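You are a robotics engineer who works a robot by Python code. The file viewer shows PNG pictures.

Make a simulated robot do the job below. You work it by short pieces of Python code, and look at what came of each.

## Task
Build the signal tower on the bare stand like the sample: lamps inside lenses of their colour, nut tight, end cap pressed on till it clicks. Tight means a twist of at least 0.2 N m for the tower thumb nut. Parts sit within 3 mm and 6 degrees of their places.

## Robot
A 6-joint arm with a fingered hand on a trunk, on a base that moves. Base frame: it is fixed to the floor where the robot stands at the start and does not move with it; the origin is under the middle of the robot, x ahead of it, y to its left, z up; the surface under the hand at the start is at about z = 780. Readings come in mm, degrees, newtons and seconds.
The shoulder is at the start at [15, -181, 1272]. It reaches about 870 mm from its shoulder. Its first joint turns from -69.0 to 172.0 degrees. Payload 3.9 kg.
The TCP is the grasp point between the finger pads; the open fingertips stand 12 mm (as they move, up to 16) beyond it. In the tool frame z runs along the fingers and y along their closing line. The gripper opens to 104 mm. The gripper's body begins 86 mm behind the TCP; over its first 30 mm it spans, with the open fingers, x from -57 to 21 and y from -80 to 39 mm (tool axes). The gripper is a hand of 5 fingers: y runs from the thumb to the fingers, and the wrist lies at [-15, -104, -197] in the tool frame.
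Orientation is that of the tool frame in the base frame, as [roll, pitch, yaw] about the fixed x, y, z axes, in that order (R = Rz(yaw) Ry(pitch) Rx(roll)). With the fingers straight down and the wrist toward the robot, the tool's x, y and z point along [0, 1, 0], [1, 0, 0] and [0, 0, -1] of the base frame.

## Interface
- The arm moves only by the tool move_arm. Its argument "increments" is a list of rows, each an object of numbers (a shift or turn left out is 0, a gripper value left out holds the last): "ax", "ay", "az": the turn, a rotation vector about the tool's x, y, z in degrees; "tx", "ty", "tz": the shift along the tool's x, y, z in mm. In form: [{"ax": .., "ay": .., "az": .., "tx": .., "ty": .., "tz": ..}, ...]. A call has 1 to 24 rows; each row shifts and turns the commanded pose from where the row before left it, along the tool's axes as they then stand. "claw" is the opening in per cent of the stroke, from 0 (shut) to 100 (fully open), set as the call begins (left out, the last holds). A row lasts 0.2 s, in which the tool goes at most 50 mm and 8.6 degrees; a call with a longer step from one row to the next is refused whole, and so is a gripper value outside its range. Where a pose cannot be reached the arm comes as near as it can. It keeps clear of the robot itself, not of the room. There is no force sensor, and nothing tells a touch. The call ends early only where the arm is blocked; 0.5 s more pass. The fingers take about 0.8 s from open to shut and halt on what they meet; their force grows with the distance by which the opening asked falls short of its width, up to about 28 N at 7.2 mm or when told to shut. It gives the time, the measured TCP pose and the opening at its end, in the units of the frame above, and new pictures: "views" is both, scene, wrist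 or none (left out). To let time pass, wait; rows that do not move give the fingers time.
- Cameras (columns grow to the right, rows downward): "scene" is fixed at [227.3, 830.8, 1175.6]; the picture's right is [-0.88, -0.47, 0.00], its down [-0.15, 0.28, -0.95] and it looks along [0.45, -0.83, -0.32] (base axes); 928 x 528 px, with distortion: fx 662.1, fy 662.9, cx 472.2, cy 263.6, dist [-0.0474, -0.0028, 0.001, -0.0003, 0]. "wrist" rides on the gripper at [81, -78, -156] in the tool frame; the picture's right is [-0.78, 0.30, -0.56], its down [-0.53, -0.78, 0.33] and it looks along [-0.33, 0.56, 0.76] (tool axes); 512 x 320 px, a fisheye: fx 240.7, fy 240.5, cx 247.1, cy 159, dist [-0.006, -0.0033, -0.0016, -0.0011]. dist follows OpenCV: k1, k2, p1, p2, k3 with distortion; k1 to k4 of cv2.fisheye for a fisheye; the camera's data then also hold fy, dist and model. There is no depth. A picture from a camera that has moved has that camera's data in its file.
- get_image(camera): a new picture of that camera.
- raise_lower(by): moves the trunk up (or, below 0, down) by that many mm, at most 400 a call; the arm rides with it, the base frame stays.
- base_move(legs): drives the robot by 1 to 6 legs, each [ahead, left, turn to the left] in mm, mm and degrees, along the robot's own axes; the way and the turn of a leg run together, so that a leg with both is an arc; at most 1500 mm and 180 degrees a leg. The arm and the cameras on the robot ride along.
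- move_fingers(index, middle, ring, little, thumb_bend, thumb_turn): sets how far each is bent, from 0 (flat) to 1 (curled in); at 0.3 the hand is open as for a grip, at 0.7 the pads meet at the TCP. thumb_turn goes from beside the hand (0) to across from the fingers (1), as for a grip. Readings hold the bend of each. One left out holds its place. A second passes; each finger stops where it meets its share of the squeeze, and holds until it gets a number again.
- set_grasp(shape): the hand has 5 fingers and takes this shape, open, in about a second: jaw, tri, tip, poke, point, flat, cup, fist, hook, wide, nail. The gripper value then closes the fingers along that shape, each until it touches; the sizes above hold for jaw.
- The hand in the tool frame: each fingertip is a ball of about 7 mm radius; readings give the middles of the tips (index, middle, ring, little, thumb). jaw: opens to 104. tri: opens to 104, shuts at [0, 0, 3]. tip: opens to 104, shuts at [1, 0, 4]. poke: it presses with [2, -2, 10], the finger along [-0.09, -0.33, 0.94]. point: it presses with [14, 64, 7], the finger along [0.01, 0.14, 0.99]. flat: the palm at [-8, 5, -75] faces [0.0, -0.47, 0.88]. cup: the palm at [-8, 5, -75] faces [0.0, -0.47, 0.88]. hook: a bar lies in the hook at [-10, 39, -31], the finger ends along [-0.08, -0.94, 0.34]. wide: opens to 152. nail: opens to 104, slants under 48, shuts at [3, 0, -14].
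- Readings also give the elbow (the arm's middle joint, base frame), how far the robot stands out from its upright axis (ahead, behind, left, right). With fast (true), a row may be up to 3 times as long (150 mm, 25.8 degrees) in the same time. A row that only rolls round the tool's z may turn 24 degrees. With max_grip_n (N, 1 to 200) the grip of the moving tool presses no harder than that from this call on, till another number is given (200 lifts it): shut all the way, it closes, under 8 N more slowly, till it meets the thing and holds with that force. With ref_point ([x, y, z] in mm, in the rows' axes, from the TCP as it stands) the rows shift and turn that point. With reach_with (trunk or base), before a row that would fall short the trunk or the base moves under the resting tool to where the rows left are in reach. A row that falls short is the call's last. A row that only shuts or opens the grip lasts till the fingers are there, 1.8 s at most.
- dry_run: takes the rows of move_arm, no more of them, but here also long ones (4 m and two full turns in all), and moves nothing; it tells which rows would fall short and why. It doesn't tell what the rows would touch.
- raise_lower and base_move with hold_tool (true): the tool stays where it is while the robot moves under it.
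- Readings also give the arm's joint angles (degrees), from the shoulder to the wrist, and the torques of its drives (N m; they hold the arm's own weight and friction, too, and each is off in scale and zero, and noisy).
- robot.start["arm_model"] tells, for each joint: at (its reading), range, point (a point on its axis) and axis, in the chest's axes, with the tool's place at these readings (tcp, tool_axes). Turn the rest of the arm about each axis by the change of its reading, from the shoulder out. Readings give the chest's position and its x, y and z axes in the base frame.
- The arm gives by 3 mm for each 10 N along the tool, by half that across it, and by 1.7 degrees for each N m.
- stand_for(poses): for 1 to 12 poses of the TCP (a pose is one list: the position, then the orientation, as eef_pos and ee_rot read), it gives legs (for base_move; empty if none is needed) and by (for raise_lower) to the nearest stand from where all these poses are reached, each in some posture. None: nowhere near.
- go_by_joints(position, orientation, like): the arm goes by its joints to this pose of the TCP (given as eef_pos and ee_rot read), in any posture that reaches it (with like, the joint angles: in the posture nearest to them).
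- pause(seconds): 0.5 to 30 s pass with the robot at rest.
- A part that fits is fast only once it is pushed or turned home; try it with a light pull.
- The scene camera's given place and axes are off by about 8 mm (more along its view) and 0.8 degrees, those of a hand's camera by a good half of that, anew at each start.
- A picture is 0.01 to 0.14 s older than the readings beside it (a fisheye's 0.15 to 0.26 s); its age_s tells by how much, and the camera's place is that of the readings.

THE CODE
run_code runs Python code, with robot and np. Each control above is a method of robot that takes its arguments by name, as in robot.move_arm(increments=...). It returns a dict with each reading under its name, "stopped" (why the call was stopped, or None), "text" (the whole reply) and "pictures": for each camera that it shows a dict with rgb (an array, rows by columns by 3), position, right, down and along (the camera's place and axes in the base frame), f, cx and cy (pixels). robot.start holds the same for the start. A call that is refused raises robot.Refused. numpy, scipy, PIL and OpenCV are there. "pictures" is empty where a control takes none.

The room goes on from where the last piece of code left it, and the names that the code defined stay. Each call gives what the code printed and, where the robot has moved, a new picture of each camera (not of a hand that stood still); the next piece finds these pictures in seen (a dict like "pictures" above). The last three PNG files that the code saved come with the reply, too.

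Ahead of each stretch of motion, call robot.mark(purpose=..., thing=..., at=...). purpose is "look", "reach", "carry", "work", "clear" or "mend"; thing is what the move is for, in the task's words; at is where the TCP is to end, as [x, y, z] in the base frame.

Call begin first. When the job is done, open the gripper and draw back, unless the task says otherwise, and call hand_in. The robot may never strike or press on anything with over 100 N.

Request:
begin()

```text
The code runs in /workdir/runs/start0.
time_s: 0.0
eef_pos: [491.8, -263.5, 1065.2]
ee_rot: [-179.9, 0.0, 90.0]
grip_width: 103.6
shape: jaw
bend: [0.3, 0.3, 0.3, 0.3, 0.3, 0.97]
fingertips: [[5.5, 57.7, 2.7], [-11.3, 58.4, 3.6], [-28.6, 58.3, -0.2], [-43.3, 57.5, -19.0], [0.8, -59.5, 2.5]]
joint angles: [32.8, 9.2, 0.0, 120.2, 10.0, -114.5, 5.0]
joint torques: [13.91, 2.21, -1.07, 4.88, -0.43, 0.61, 0.04]
elbow: [213.4, -234.6, 1010.6]
trunk travel left (down, up): [-375.0, 82.0]
robot x, y, heading: [4.6, -0.7, -0.0]
stands out: [568.0, 284.0, 284.0, 326.0]
chest position: [-22.8, -3.4, 1272.3]
chest axes: [[0.9998, 0.0001, -0.0203], [0.0, 1.0, 0.0023], [0.0203, -0.0023, 0.9998]]
at 0 s; pictures: scene, wrist
```

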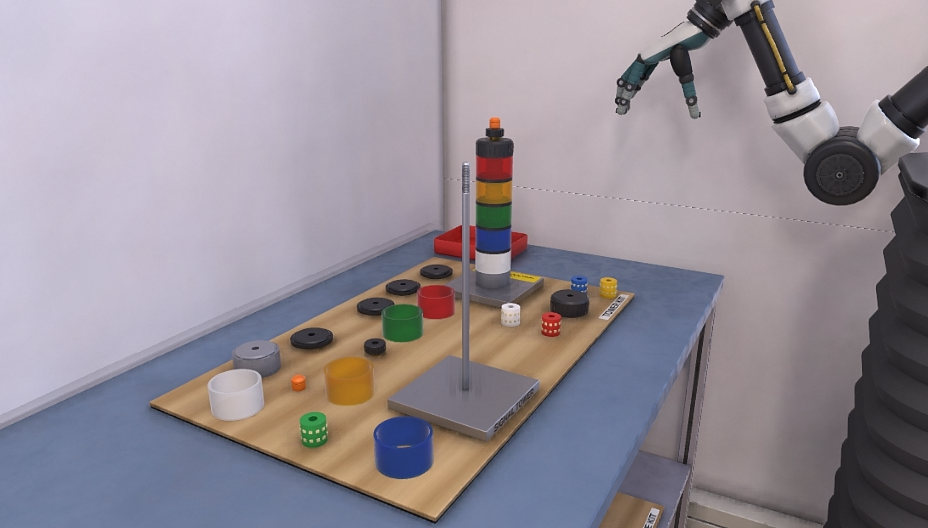

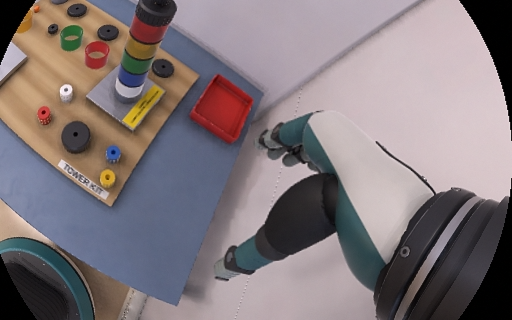

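```python
import numpy as np, cv2, os, json
from PIL import Image
print(robot.start.keys())
for k,v in robot.start.items():
    if k not in('pictures',): print(k, v)
for c,p in robot.start['pictures'].items():
    print(c,{k:(v if k!='rgb' else v.shape) for k,v in p.items()})
S0=robot.start['pictures']['scene'];W0=robot.start['pictures']['wrist']
def crop(img,x0,y0,x1,y1,s,name):
    im=Image.fromarray(img[y0:y1,x0:x1]).resize((int((x1-x0)*s),int((y1-y0)*s)),Image.BICUBIC); im.save(name)
crop(S0['rgb'],400,100,660,350,5,'a.png')
crop(S0['rgb'],180,300,560,500,4,'b.png')
crop(W0['rgb'],0,0,256,220,5,'c.png')
print(os.listdir('.'))
```

```text
dict_keys(['stopped', 'text', 'time_s', 'eef_pos', 'ee_rot', 'grip_width', 'shape', 'bend', 'fingertips', 'joint angles', 'joint torques', 'elbow', 'trunk travel left (down, up)', 'robot x, y, heading', 'stands out', 'chest position', 'chest axes', 'pictures', 'arm_model'])
stopped None
text time_s: 0.0
eef_pos: [491.8, -263.5, 1065.2]
ee_rot: [-179.9, 0.0, 90.0]
grip_width: 103.6
shape: jaw
bend: [0.3, 0.3, 0.3, 0.3, 0.3, 0.97]
fingertips: [[5.5, 57.7, 2.7], [-11.3, 58.4, 3.6], [-28.6, 58.3, -0.2], [-43.3, 57.5, -19.0], [0.8, -59.5, 2.5]]
joint angles: [32.8, 9.2, 0.0, 120.2, 10.0, -114.5, 5.0]
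joint torques: [13.91, 2.21, -1.07, 4.88, -0.43, 0.61, 0.04]
elbow: [213.4, -234.6, 1010.6]
trunk travel left (down, up): [-375.0, 82.0]
robot x, y, heading: [4.6, -0.7, -0.0]
stands out: [568.0, 284.0, 284.0, 326.0]
chest position: [-22.8, -3.4, 1272.3]
chest axes: [[0.9998, 0.0001, -0.0203], [0.0, 1.0, 0.0023], [0.0203, -0.0023, 0.9998]]
time_s 0.0
eef_pos [491.8, -263.5, 1065.2]
ee_rot [-179.9, 0.0, 90.0]
grip_width 103.6
shape jaw
bend [0.3, 0.3, 0.3, 0.3, 0.3, 0.97]
fingertips [[5.5, 57.7, 2.7], [-11.3, 58.4, 3.6], [-28.6, 58.3, -0.2], [-43.3, 57.5, -19.0], [0.8, -59.5, 2.5]]
joint angles [32.8, 9.2, 0.0, 120.2, 10.0, -114.5, 5.0]
joint torques [13.91, 2.21, -1.07, 4.88, -0.43, 0.61, 0.04]
elbow [213.4, -234.6, 1010.6]
trunk travel left (down, up) [-375.0, 82.0]
robot x, y, heading [4.6, -0.7, -0.0]
stands out [568.0, 284.0, 284.0, 326.0]
chest position [-22.8, -3.4, 1272.3]
chest axes [[0.9998, 0.0001, -0.0203], [0.0, 1.0, 0.0023], [0.0203, -0.0023, 0.9998]]
arm_model {'at': [32.78, 9.15, 0.0, 120.22, 9.96, -114.51, 5.01], 'range': [[-66.0, 170.0], [-23.0, 147.0], [0.0, 0.0], [2.0, 144.0], [-164.0, 164.0], [-115.0, 115.0], [-172.0, 172.0]], 'point': [[38.6, -108.6, 1.3], [38.6, -178.3, 1.5], [91.7, -194.3, -80.8], [240.8, -231.6, -256.7], [311.6, -227.7, -184.0], [409.8, -272.3, 2.1], [443.8, -272.5, -41.2]], 'axis': [[0.0, -1.0, 0.0023], [-0.8402, -0.0012, -0.5423], [0.0, 0.0, 0.0], [-0.0863, -0.987, 0.1359], [0.4565, 0.0821, 0.8859], [0.0682, -0.996, 0.0572], [0.6178, -0.0028, -0.7863]], 'slides': [False, False, False, False, False, False, False], 'tcp': [518.2, -258.0, -193.1], 'tool_axes': [[0.0005, 1.0, -0.0032], [0.9998, -0.0004, 0.0202], [0.0202, -0.0032, -0.9998]]}
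scene {'position': array([ 227.3,  830.8, 1175.6]), 'right': array([-0.8811, -0.473 ,  0.    ]), 'down': array([-0.1526,  0.2842, -0.9465]), 'along': array([ 0.4477, -0.834 , -0.3226]), 'f': 662.1, 'cx': 472.2, 'cy': 263.6, 'fy': 662.9, 'dist': array([-0.0474, -0.0028,  0.001 , -0.0003,  0.    ]), 'model': 'radial', 'age_s': 0.094, 'rgb': (528, 928, 3)}
wrist {'position': array([ 414.8, -181.7, 1222.7]), 'right': array([ 0.2969, -0.777 ,  0.5551]), 'down': array([-0.7776, -0.5341, -0.3318]), 'along': array([ 0.5543, -0.3331, -0.7628]), 'f': 240.7, 'cx': 247.1, 'cy': 159.0, 'fy': 240.5, 'dist': array([-0.006 , -0.0033, -0.0016, -0.0011]), 'model': 'fisheye', 'age_s': 0.23, 'rgb': (320, 512, 3)}
['now.json', '.link', '.new', 'a.png', '.mark', 'c.png', '.shown', 'printed.txt', 'pics', 'b.png']
at 0 s; pictures: a.png, b.png, c.png
```

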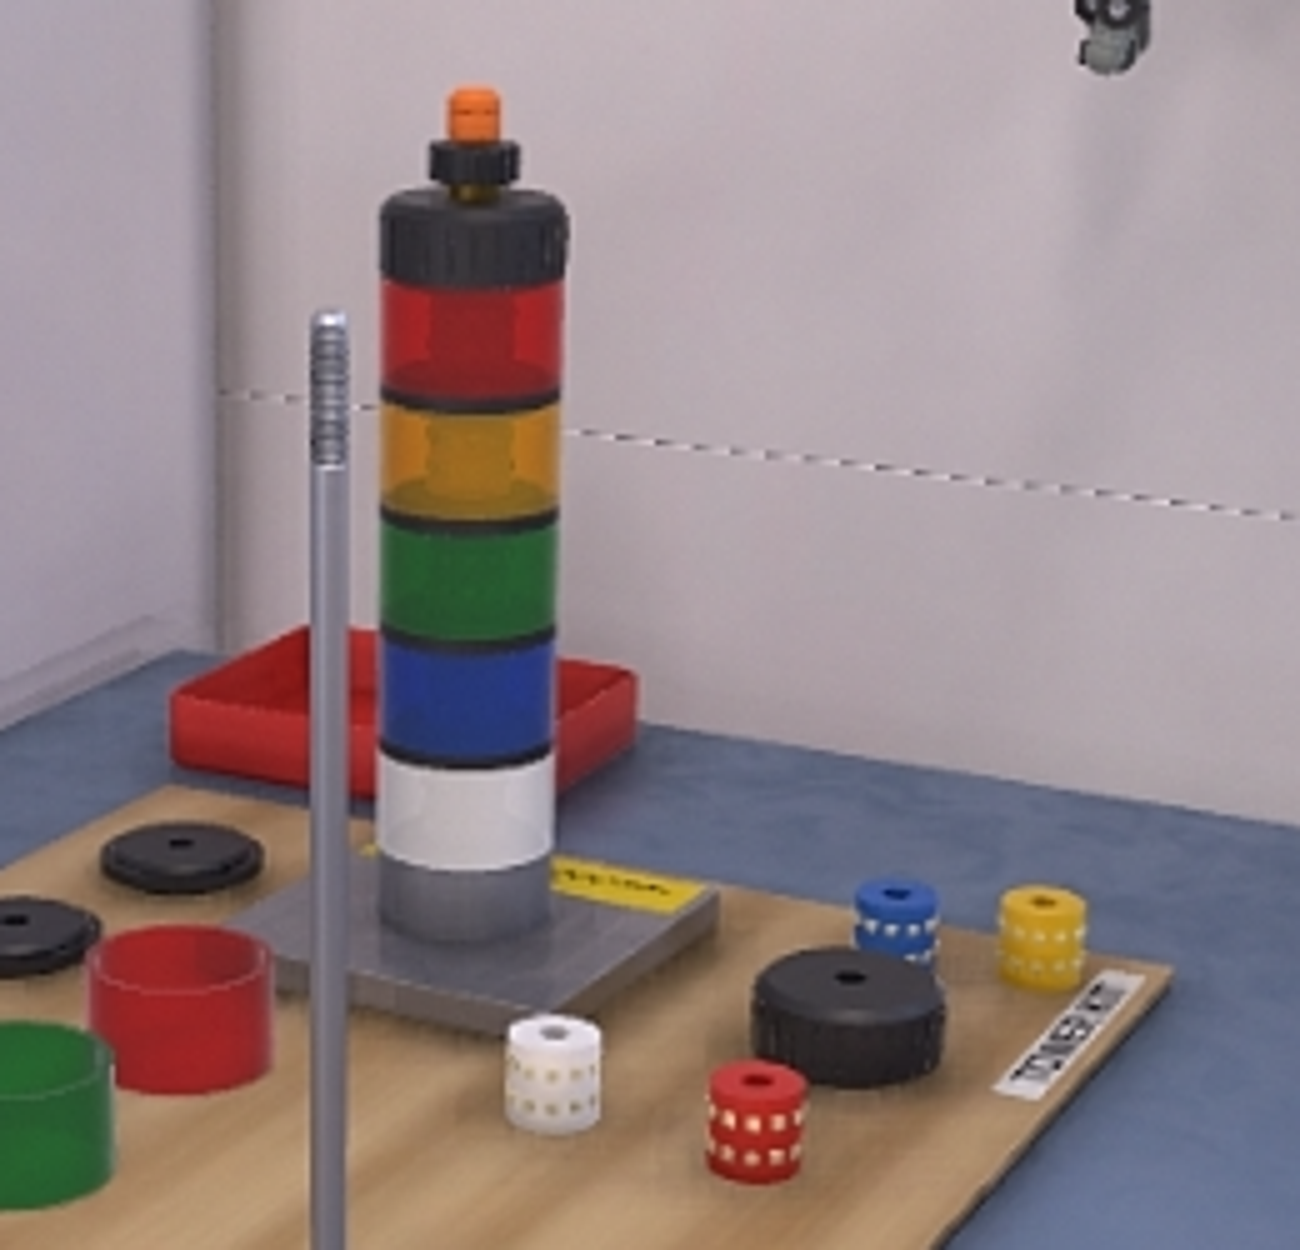

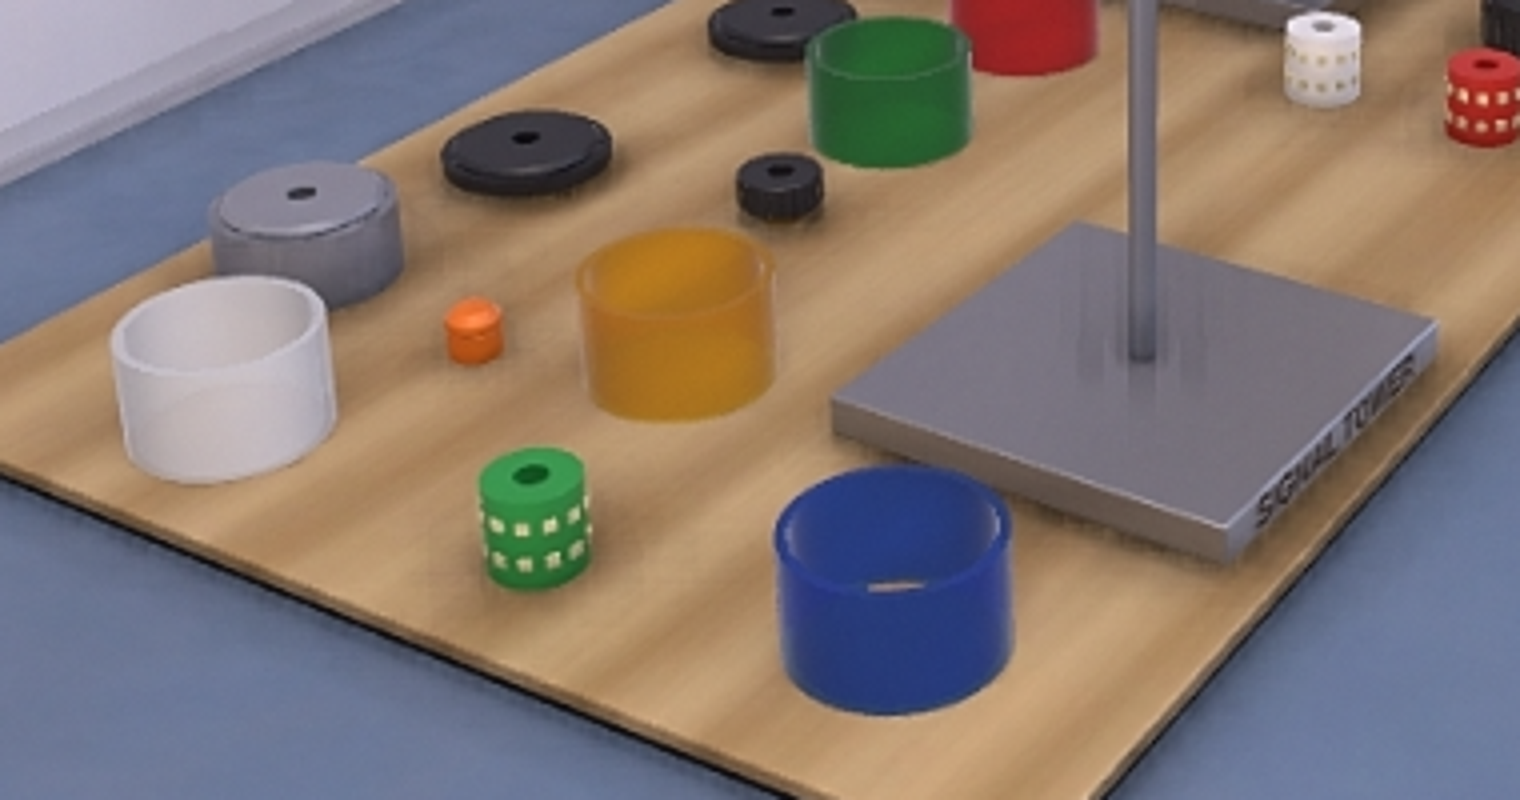

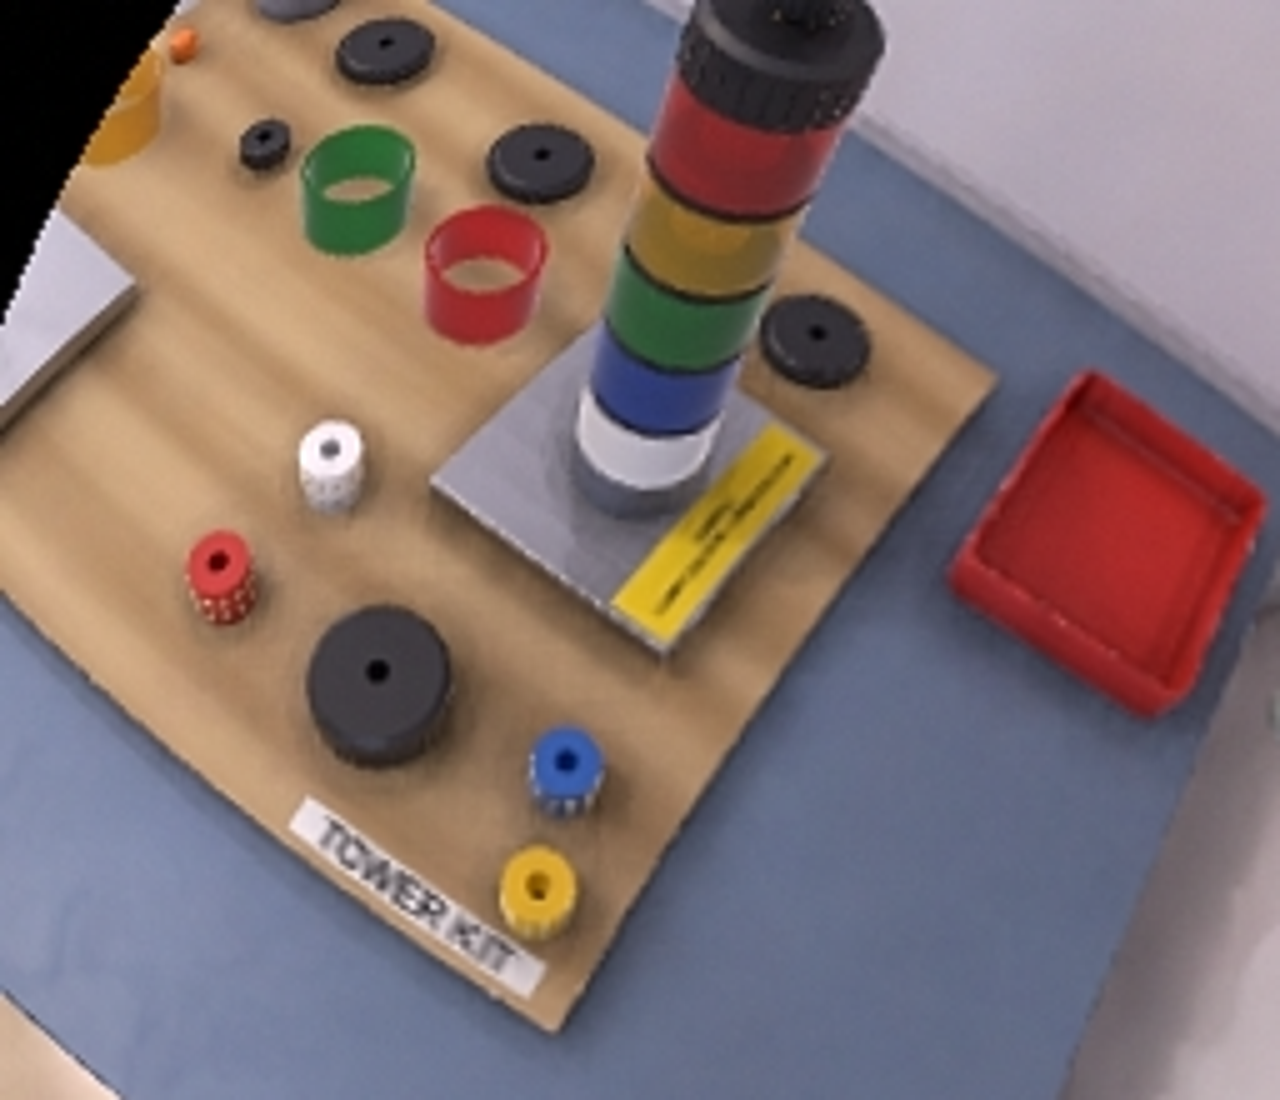

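```python
from scipy.spatial.transform import Rotation as Rot
from scipy.optimize import least_squares
import time
def avgimg(cam,n=8):
    ims=[];p=None
    for i in range(n):
        r=robot.get_image(camera=cam); p=r['pictures'][cam]; ims.append(p['rgb'].astype(np.float32))
    q=dict(p); q['rgb']=np.clip(np.mean(ims,0)+.5,0,255).astype(np.uint8); q['fl']=np.mean(ims,0)
    q['std']=np.std(ims,0).mean()
    q['read']={k:v for k,v in r.items() if k!='pictures'}
    return q
t=time.time()
S0=avgimg('scene',10); W0=avgimg('wrist',10)
print(time.time()-t,S0['std'],W0['std'],S0['read'])
crop(S0['rgb'],560,420,760,528,6,'a.png')
crop(S0['rgb'],420,100,560,320,6,'b.png')
crop(W0['rgb'],100,60,190,150,12,'c.png')
```

```text
11.162237167358398 0.7538923 5.1974854 {'stopped': None, 'text': 'taken', 'taken': ''}
at 0 s; pictures: a.png, b.png, c.png
```

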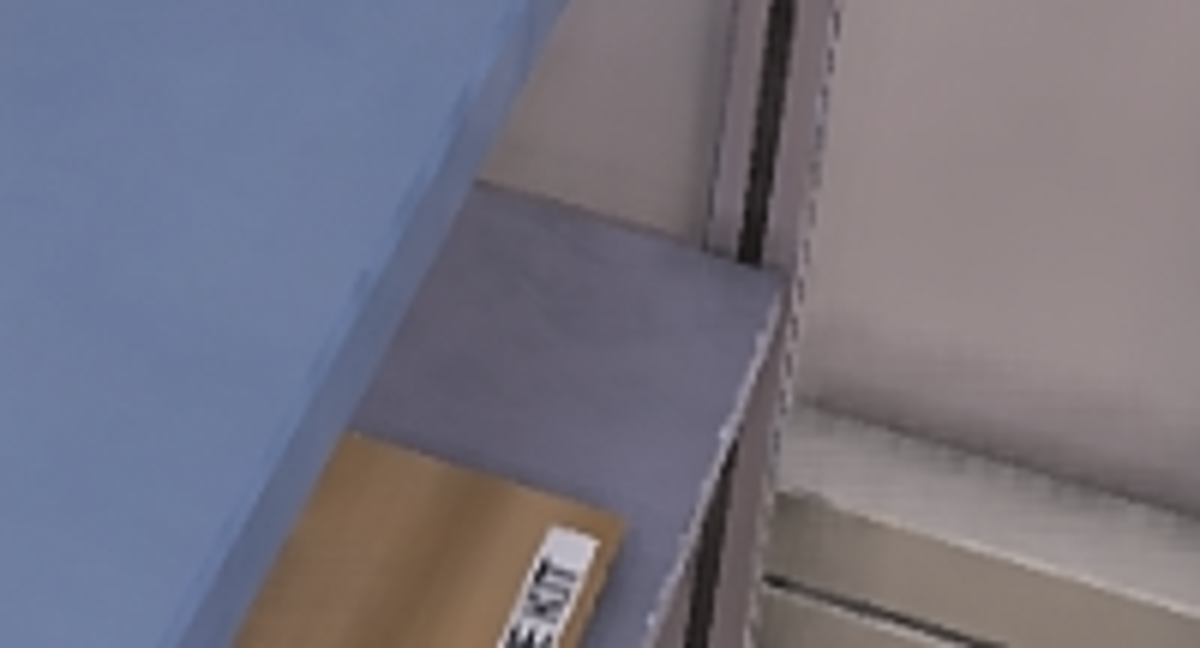

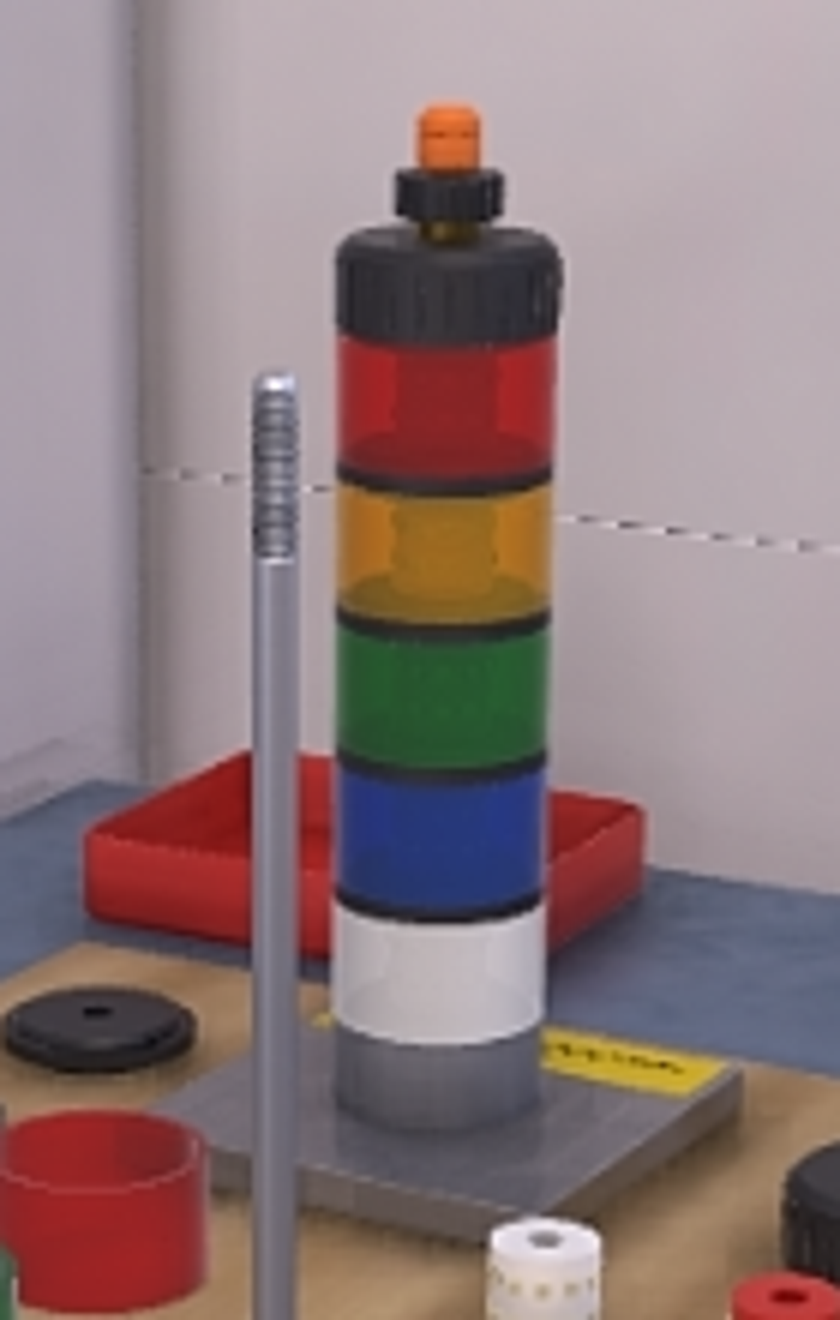

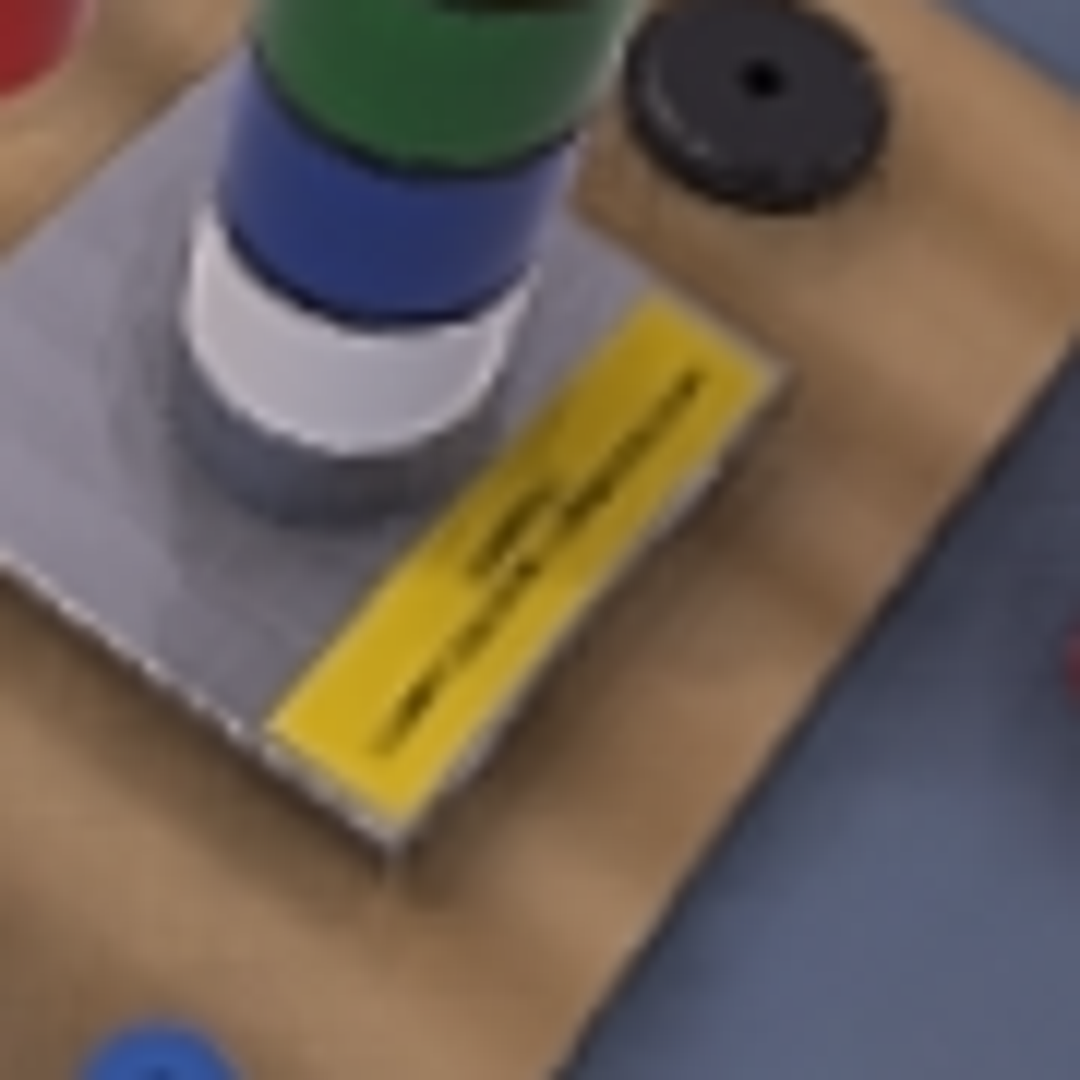

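```python
np.set_printoptions(precision=2,suppress=True,linewidth=160)
def orth(M):
    u,s,vt=np.linalg.svd(M); return u@vt
class Cam:
    def __init__(s,p,R=None,pos=None):
        s.p=p; s.pos=np.array(p['position'] if pos is None else pos,float)
        s.R=orth(np.array([p['right'],p['down'],p['along']]).T) if R is None else R  # cam->base
        s.fx=p['f'];s.fy=p['fy'];s.cx=p['cx'];s.cy=p['cy'];s.d=np.array(p['dist']);s.fish=p['model']=='fisheye'
    def proj(s,P):
        P=np.asarray(P,float); one=P.ndim==1; P=np.atleast_2d(P)
        q=(P-s.pos)@s.R
        if s.fish:
            r=np.hypot(q[:,0],q[:,1])+1e-12; th=np.arctan2(r,q[:,2]); k=s.d
            td=th*(1+k[0]*th**2+k[1]*th**4+k[2]*th**6+k[3]*th**8)
            x=q[:,0]/r*td;y=q[:,1]/r*td
        else:
            a=q[:,0]/q[:,2];b=q[:,1]/q[:,2];r2=a*a+b*b;k=s.d
            f=1+k[0]*r2+k[1]*r2**2+k[4]*r2**3
            x=a*f+2*k[2]*a*b+k[3]*(r2+2*a*a);y=b*f+k[2]*(r2+2*b*b)+2*k[3]*a*b
        o=np.stack([s.fx*x+s.cx,s.fy*y+s.cy],1)
        return o[0] if one else o
    def ray(s,uv):
        uv=np.asarray(uv,float); one=uv.ndim==1; uv=np.atleast_2d(uv)
        x=(uv[:,0]-s.cx)/s.fx;y=(uv[:,1]-s.cy)/s.fy;k=s.d
        if s.fish:
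            td=np.hypot(x,y)+1e-12;th=td.copy()
            for i in range(20): th=td/(1+k[0]*th**2+k[1]*th**4+k[2]*th**6+k[3]*th**8)
            d=np.stack([x/td*np.sin(th),y/td*np.sin(th),np.cos(th)],1)
        else:
            a=x.copy();b=y.copy()
            for i in range(20):
                r2=a*a+b*b;f=1+k[0]*r2+k[1]*r2**2+k[4]*r2**3
                a,b=(x-2*k[2]*a*b-k[3]*(r2+2*a*a))/f,(y-k[2]*(r2+2*b*b)-2*k[3]*a*b)/f
            d=np.stack([a,b,np.ones_like(a)],1);d/=np.linalg.norm(d,axis=1)[:,None]
        o=d@s.R.T
        return o[0] if one else o
    def atz(s,uv,z):
        d=s.ray(uv); t=(z-s.pos[2])/d[...,2]; return s.pos+d*np.asarray(t)[...,None]
def tri(obs):
    A=np.zeros((3,3));b=np.zeros(3)
    for c,uv in obs:
        d=c.ray(uv);M=np.eye(3)-np.outer(d,d);A+=M;b+=M@c.pos
    P=np.linalg.solve(A,b)
    return P,[c.proj(P)-uv for c,uv in obs]
cs=Cam(S0);cw=Cam(W0)
def A(x,y): return np.array([400+x/5-.5,100+y/5-.5])
def B(x,y): return np.array([180+x/4-.5,300+y/4-.5])
def C(x,y): return np.array([x/5-.5,y/5-.5])
pairs={'lampW':(A(554,1033),C(330,449)),'lampR':(A(758,1080),C(218,562)),'lampB':(A(896,893),C(566,762)),'lampY':(A(1043,902),C(537,885)),
'top':(A(850,977),C(377,670)),'disc4':(A(180,843),C(817,333)),'disc3':(A(15,920),None),'disc2':(B(782,12),C(386,43)),'nut':(B(781,171),C(264,137)),
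'matc':(A(1175,968),C(556,1032)),'matc2':(A(168,787),C(997,378)),'sampc':(A(718,889),C(666,652)),'sampc2':(A(527,1010),C(432,482)),'standc':(B(1081,221),C(135,283))}
pairs['disc3']=(A(15,920),C(542,155))
for k,(a,b) in pairs.items():
    P,e=tri([(cs,a),(cw,b)]); print(k,P,e)
```

```text
lampW [599.02  34.05 815.9 ] [array([-3.62, -2.39]), array([-1.34,  3.05])]
lampR [536.14  37.7  815.24] [array([-4.5 , -2.31]), array([-1.53,  3.62])]
lampB [ 552.61 -120.04  816.63] [array([-4.21, -1.99]), array([-1.57,  3.97])]
lampY [ 509.8  -135.07  815.73] [array([-4.81, -1.75]), array([-1.65,  4.47])]
top [539.69 -43.03 817.15] [array([-4.52, -2.18]), array([-1.63,  3.99])]
disc4 [794.59 -85.65 804.36] [array([-1.91, -1.96]), array([-0.93,  1.82])]
disc3 [761.68  65.29 833.72] [array([-3.15, -3.47]), array([-1.43,  2.85])]
disc2 [745.05 163.78 847.98] [array([-6.92, -8.12]), array([-2.95,  5.8 ])]
nut [709.39 205.53 805.47] [array([-2.13, -2.07]), array([-0.71,  1.52])]
matc [ 474.29 -164.64  789.15] [array([-5.4 , -1.43]), array([-1.58,  4.73])]
matc2 [ 849.02 -166.17  793.08] [array([-1.83, -1.98]), array([-0.95,  1.77])]
sampc [ 615.   -125.34  806.15] [array([-3.74, -2.28]), array([-1.51,  3.54])]
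sampc2 [622.59  -3.36 803.41] [array([-1.85, -1.25]), array([-0.7,  1.6])]
standc [610.79 185.03 802.52] [array([-3.41, -2.54]), array([-1.05,  2.34])]
at 0 s; pictures: none, as the robot has not moved
```

```python
from PIL import ImageDraw
def zoom(img,x0,y0,x1,y1,s,name=None,pts=None,lines=None,gam=1.0,grid=10):
    H,W=img.shape[:2]; x0=int(max(0,x0));y0=int(max(0,y0));x1=int(min(W,x1));y1=int(min(H,y1))
    a=img[y0:y1,x0:x1].astype(np.float32)
    a=cv2.resize(a,None,fx=s,fy=s,interpolation=cv2.INTER_CUBIC)
    a=(255*(np.clip(a,0,255)/255)**gam).astype(np.uint8)
    im=Image.fromarray(a);d=ImageDraw.Draw(im)
    f=lambda p:((p[0]-x0+.5)*s-.5,(p[1]-y0+.5)*s-.5)
    if grid:
        for x in range((x0//grid+1)*grid,x1,grid):
            X=f((x,0))[0]; d.line([(X,0),(X,8)],fill=(255,255,0)); d.text((X+2,8),str(x),fill=(255,255,0))
        for y in range((y0//grid+1)*grid,y1,grid):
            Y=f((0,y))[1]; d.line([(0,Y),(8,Y)],fill=(255,255,0)); d.text((10,Y-5),str(y),fill=(255,255,0))
    for L in (lines or []):
        col=(0,255,255)
        if isinstance(L,tuple): L,col=L
        d.line([f(p) for p in L],fill=col,width=1)
    for p in (pts if pts is not None else []):
        X,Y=f(p); d.line([(X-5,Y),(X+5,Y)],fill=(255,0,255)); d.line([(X,Y-5),(X,Y+5)],fill=(255,0,255))
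    if name: im.save(name)
    return im
zoom(S0['fl'],225,315,400,400,9,'a.png',gam=0.6)
zoom(S0['fl'],590,0,800,130,7,'b.png',gam=0.7)
zoom(W0['fl'],200,100,420,300,6,'c.png',gam=0.7)
```

```text
at 0 s; pictures: a.png, b.png, c.png
```

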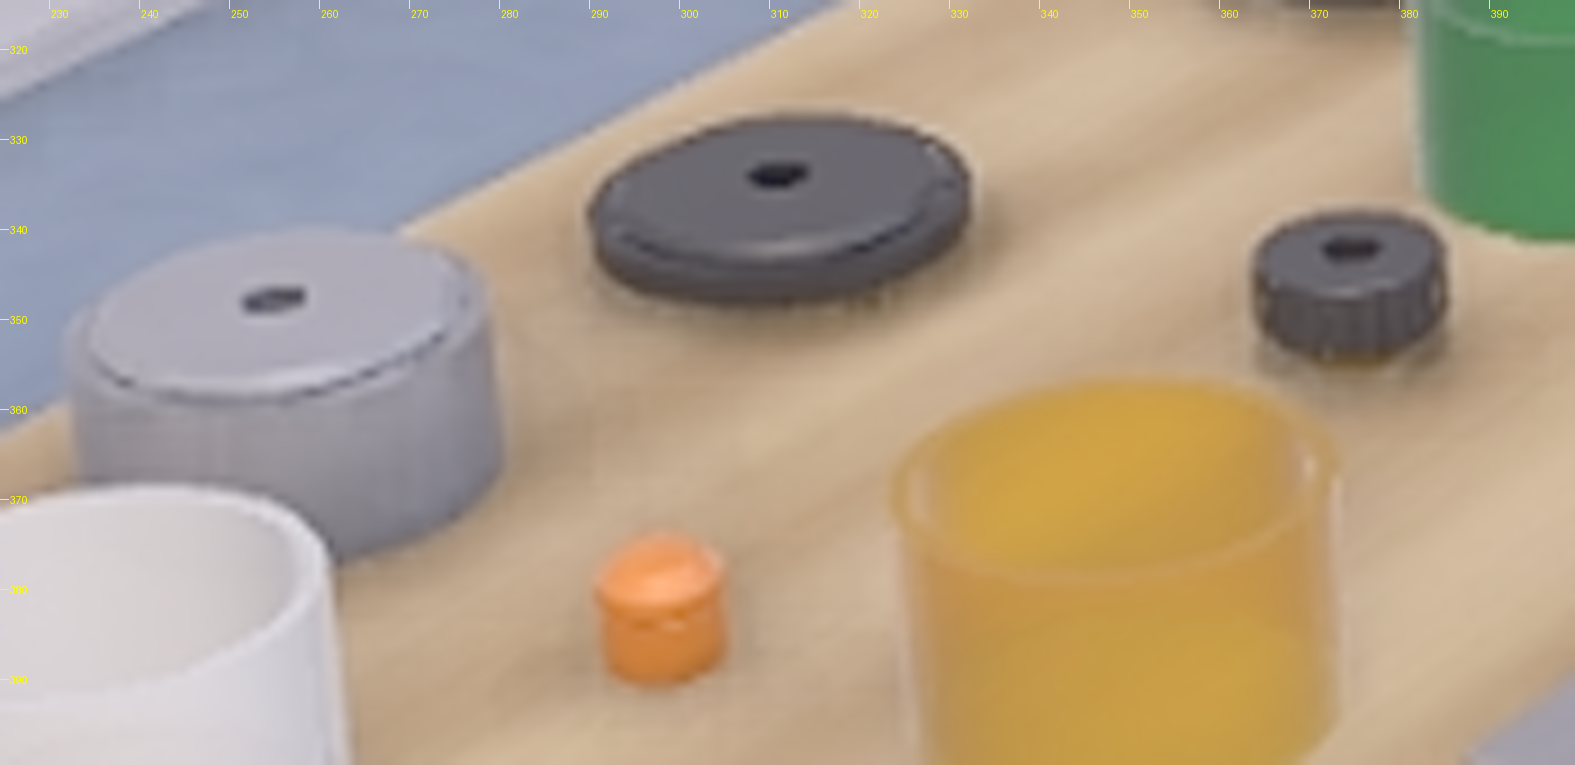

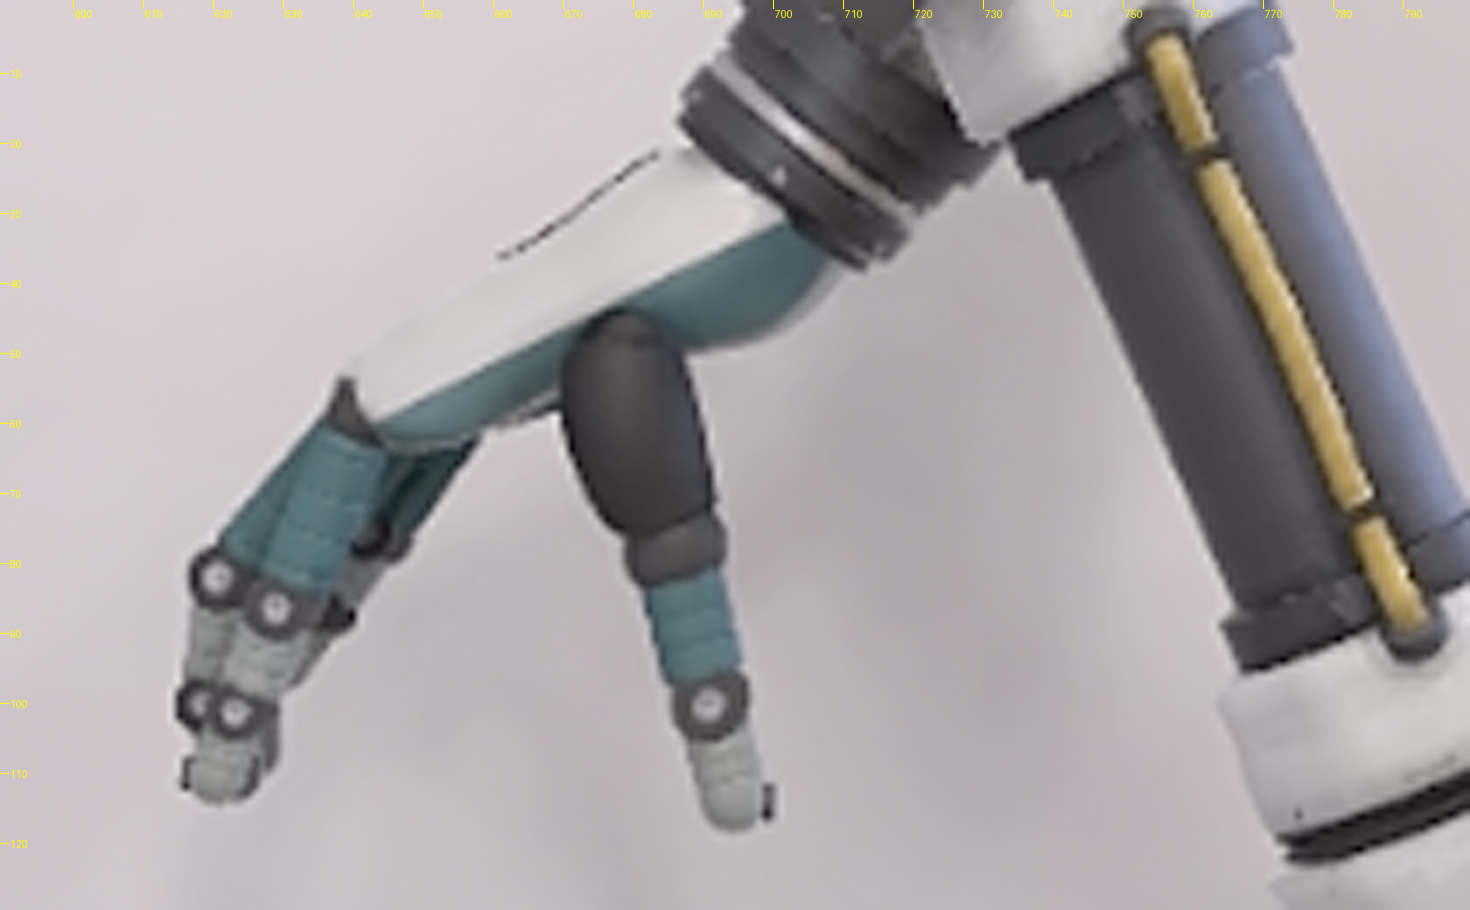

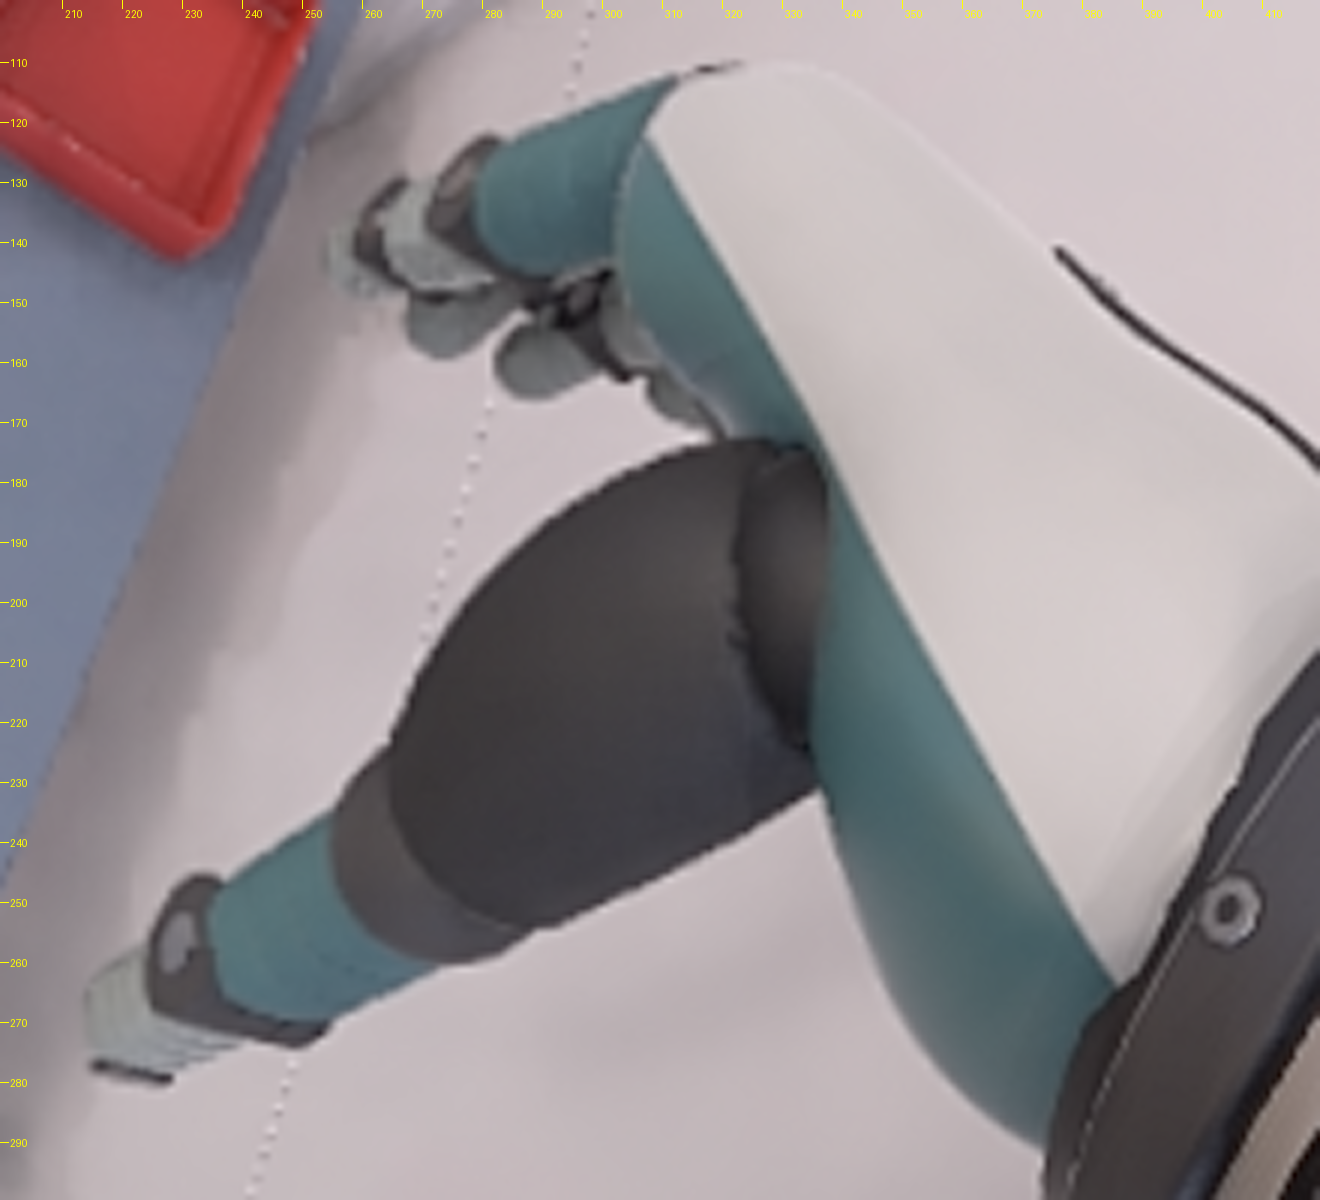

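```python
def pose(r): return np.array(r['eef_pos'],float),Rot.from_euler('xyz',r['ee_rot'],degrees=True).as_matrix()
p0,R0=pose(robot.start)
tips0=np.array(robot.start['fingertips'])
mount_pos=R0.T@(cw.pos-p0); mount_R=R0.T@cw.R
print(mount_pos,mount_R.T)
pairs['disc1']=(B(525,138),C(386,43)); pairs['disc2']=(B(782,12),C(542,155)); pairs.pop('disc3')
names=list(pairs)
def rv(v): return Rot.from_rotvec(np.radians(v)).as_matrix()
def mk(x):
    c1=Cam(S0,rv(x[3:6])@cs.R,cs.pos+x[:3])
    c2=Cam(W0,R0@rv(x[9:12])@mount_R,p0+R0@(mount_pos+x[6:9]))
    return c1,c2
def res(x):
    c1,c2=mk(x);P=dict(zip(names,x[12:].reshape(-1,3)));r=[]
    r+=list(x[:3]/6)+list(x[3:6]/.6)+list(x[6:9]/3)+list(x[9:12]/.35)
    for k in names:
        r+=list((c1.proj(P[k])-pairs[k][0])/.5)+list((c2.proj(P[k])-pairs[k][1])/.5)
    for grp in (['lampW','lampR','lampB','lampY'],['disc1','disc2','disc4'],['matc','matc2'],['sampc','sampc2','standc']):
        z=np.array([P[k][2] for k in grp]); r+=list((z-z.mean())/.3)
    T=p0+tips0@R0.T
    r+=list((c1.proj(T[4])-[694.2,114])/.8)+list((c1.proj(T[0])-[621.7,110])/.8)
    for i,uv in ((4,(223.5,268.5)),(0,(260,142.5)),(1,(273.5,152.5)),(2,(289,159.5))): r+=list((c2.proj(T[i])-uv)/1.2)
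    return np.array(r)
x0=np.r_[np.zeros(12),np.concatenate([tri([(cs,pairs[k][0]),(cw,pairs[k][1])])[0] for k in names])]
s=least_squares(res,x0,loss='soft_l1');print(s.x[:12]);print(np.round(s.fun,1))
c1,c2=mk(s.x)
for k,P in zip(names,s.x[12:].reshape(-1,3)):print(k,P)
```

```text
[  81.8   -77.27 -157.37] [[-0.78  0.3  -0.56]
 [-0.53 -0.78  0.33]
 [-0.33  0.56  0.76]]
[ 6.85  0.62 -1.46  0.04  0.11  0.42 -0.06 -5.71  0.99 -0.19  0.28  0.09]
[ 1.1  0.1 -0.2  0.1  0.2  0.7 -0.  -1.9  0.3 -0.5  0.8  0.3 -0.1  0.  -0.   0.1 -0.2 -0.1 -0.1  0.3  0.3  0.2  0.1 -0.3  0.1 -0.1 -0.  -0.1 -0.2 -0.1 -0.1
  0.2  0.1  0.1  0.1 -0.2  0.  -0.  -0.  -0.1 -0.  -0.  -0.   0.  -0.5  0.2 -0.1  0.5  0.1 -0.3 -0.1 -0.1 -0.2  0.1 -0.   0.2  0.9  0.8  0.6 -5.  -0.2 -0.4
 -0.4  0.3  0.1  0.1  0.1 -0.2  0.   0.   0.  -0.1  0.  -0.  -0.   0.1 -0.1  0.1  0.1 -0.1  0.4 -0.4 -0.6 -0.1 -0.9 -0.7  0.6  0.4  0.1  0.  -0.1  1. ]
lampW [603.78  40.71 812.03]
lampR [540.19  43.96 812.03]
lampB [ 557.94 -115.94  812.02]
lampY [ 514.59 -131.23  812.  ]
top [544.32 -37.8  813.3 ]
disc4 [803.71 -81.05 798.  ]
disc2 [801.51  95.15 798.  ]
nut [713.49 214.13 802.98]
matc [ 478.83 -161.19  785.82]
matc2 [ 860.04 -163.45  785.76]
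sampc [ 621.31 -121.36  800.53]
sampc2 [628.89   4.47 800.53]
standc [614.02 193.35 800.48]
disc1 [810.03 227.2  798.01]
at 0 s; pictures: none, as the robot has not moved
```

```python
from scipy.ndimage import map_coordinates, gaussian_filter
from scipy.spatial import ConvexHull
def ring(c,r,z,n=72,ax=None):
    t=np.linspace(0,2*np.pi,n+1)
    L=np.stack([r*np.cos(t),r*np.sin(t),np.zeros_like(t)+z],1)
    if ax is not None: L=L@ax.T
    return L+np.array([c[0],c[1],c[2] if len(c)>2 else 0])
def hullpts(cam,P,step=1.5):
    uv=cam.proj(P);h=uv[ConvexHull(uv).vertices];h=np.vstack([h,h[:1]])
    d=np.r_[0,np.cumsum(np.linalg.norm(np.diff(h,axis=0),axis=1))]
    t=np.arange(0,d[-1],step); f=lambda t:np.stack([np.interp(t%d[-1],d,h[:,0]),np.interp(t%d[-1],d,h[:,1])],1)
    q=f(t);tg=f(t+.7)-f(t-.7);n=np.stack([tg[:,1],-tg[:,0]],1);n/=np.linalg.norm(n,axis=1)[:,None]
    return q,n
def edgesearch(img,q,n,w=2.5):
    ts=np.arange(-w-.5,w+.51,.1)
    xy=q[:,None,:]+n[:,None,:]*ts[None,:,None]
    v=np.stack([map_coordinates(img[...,c],[xy[...,1],xy[...,0]],order=3,mode='nearest') for c in range(3)],-1)
    g=np.linalg.norm(v[:,10:]-v[:,:-10],axis=2); tt=ts[5:-5]
    i=g.argmax(1); ok=(i>0)&(i<len(tt)-1)
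    return q+n*tt[i][:,None],g.max(1),ok
def hulldist(cam,P,E):
    uv=cam.proj(P);eq=ConvexHull(uv).equations
    return (E@eq[:,:2].T+eq[:,2]).max(1)
def fitshape(views,model,x0,its=(3,2,1.5),prior=None,gmin=8,masks=None):
    x=np.array(x0,float)
    for w in its:
        Es=[]
        for j,(cam,img) in enumerate(views):
            q,n=hullpts(cam,model(x),1.0);E,g,ok=edgesearch(img,q,n,w);ok&=g>gmin
            if masks and masks[j]: ok&=masks[j](E)
            Es.append(E[ok])
        f=lambda x:np.concatenate([hulldist(cam,model(x),E) for (cam,img),E in zip(views,Es)]+([prior(x)] if prior else []))
        s=least_squares(f,x,loss='cauchy',f_scale=.3,diff_step=None,x_scale=1.0);x=s.x
    return x,np.median(np.abs(s.fun)),Es
ZM=786.
def cyl(x,z0=None): 
    z0=ZM if z0 is None else z0
    return np.vstack([ring(x[:2],x[2],z0),ring(x[:2],x[2],z0+x[3])])
init={'base':((255,348),26,25),'lensW':((235,380),30,25),'lensY':((349,368),30,25),'lensB':((403,431),30,25),'lensG':((402,311),30,25),'lensR':((436,291),30,25),
'lampG':((312.5,418),26,12),'lampW':((510.3,306),26,12),'lampR':((551,315.5),26,12),'lampB':((578.7,278),26,12),'lampY':((608,280),26,12),'top':((569.5,295),26,26),'end':((297.7,378),14,8)}
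PT={};lines=[]
for k,(uv,h,r) in init.items():
    P=c1.atz(uv,ZM+h)
    x,e,Es=fitshape([(c1,S0['fl'])],cyl,[P[0],P[1],r,h],its=(4,3,2,1.5))
    PT[k]=x;print(k,x,round(e,2));lines+=[c1.proj(ring(x[:2],x[2],ZM)),c1.proj(ring(x[:2],x[2],ZM+x[3]))]
zoom(S0['fl'],195,300,450,490,6,'a.png',lines=lines,gam=.8)
zoom(S0['fl'],370,255,630,350,6,'b.png',lines=lines,gam=.8)
```

```text
base [817.18 315.77  26.13  26.62] 0.17
lensW [771.19 393.11  28.37  32.08] 0.1
lensY [679.41 309.07  26.92  33.74] 0.2
lensB [552.46 385.72  27.92  32.93] 0.13
lensG [719.01 144.1   27.25  32.96] 0.2
lensR [718.62  56.6   26.72  32.86] 0.12
lampG [652.04 401.37  12.73  25.67] 0.1
lampW [604.64  38.64  13.45  24.78] 0.1
lampR [540.42  43.44  12.53  26.03] 0.18
lampB [ 557.82 -116.     12.54   26.14] 0.18
lampY [ 514.87 -133.28   12.95   25.29] 0.12
top [547.19 -46.37  28.64  21.9 ] 0.21
end [740.33 328.12   7.74  13.13] 0.21
at 0 s; pictures: a.png, b.png
```

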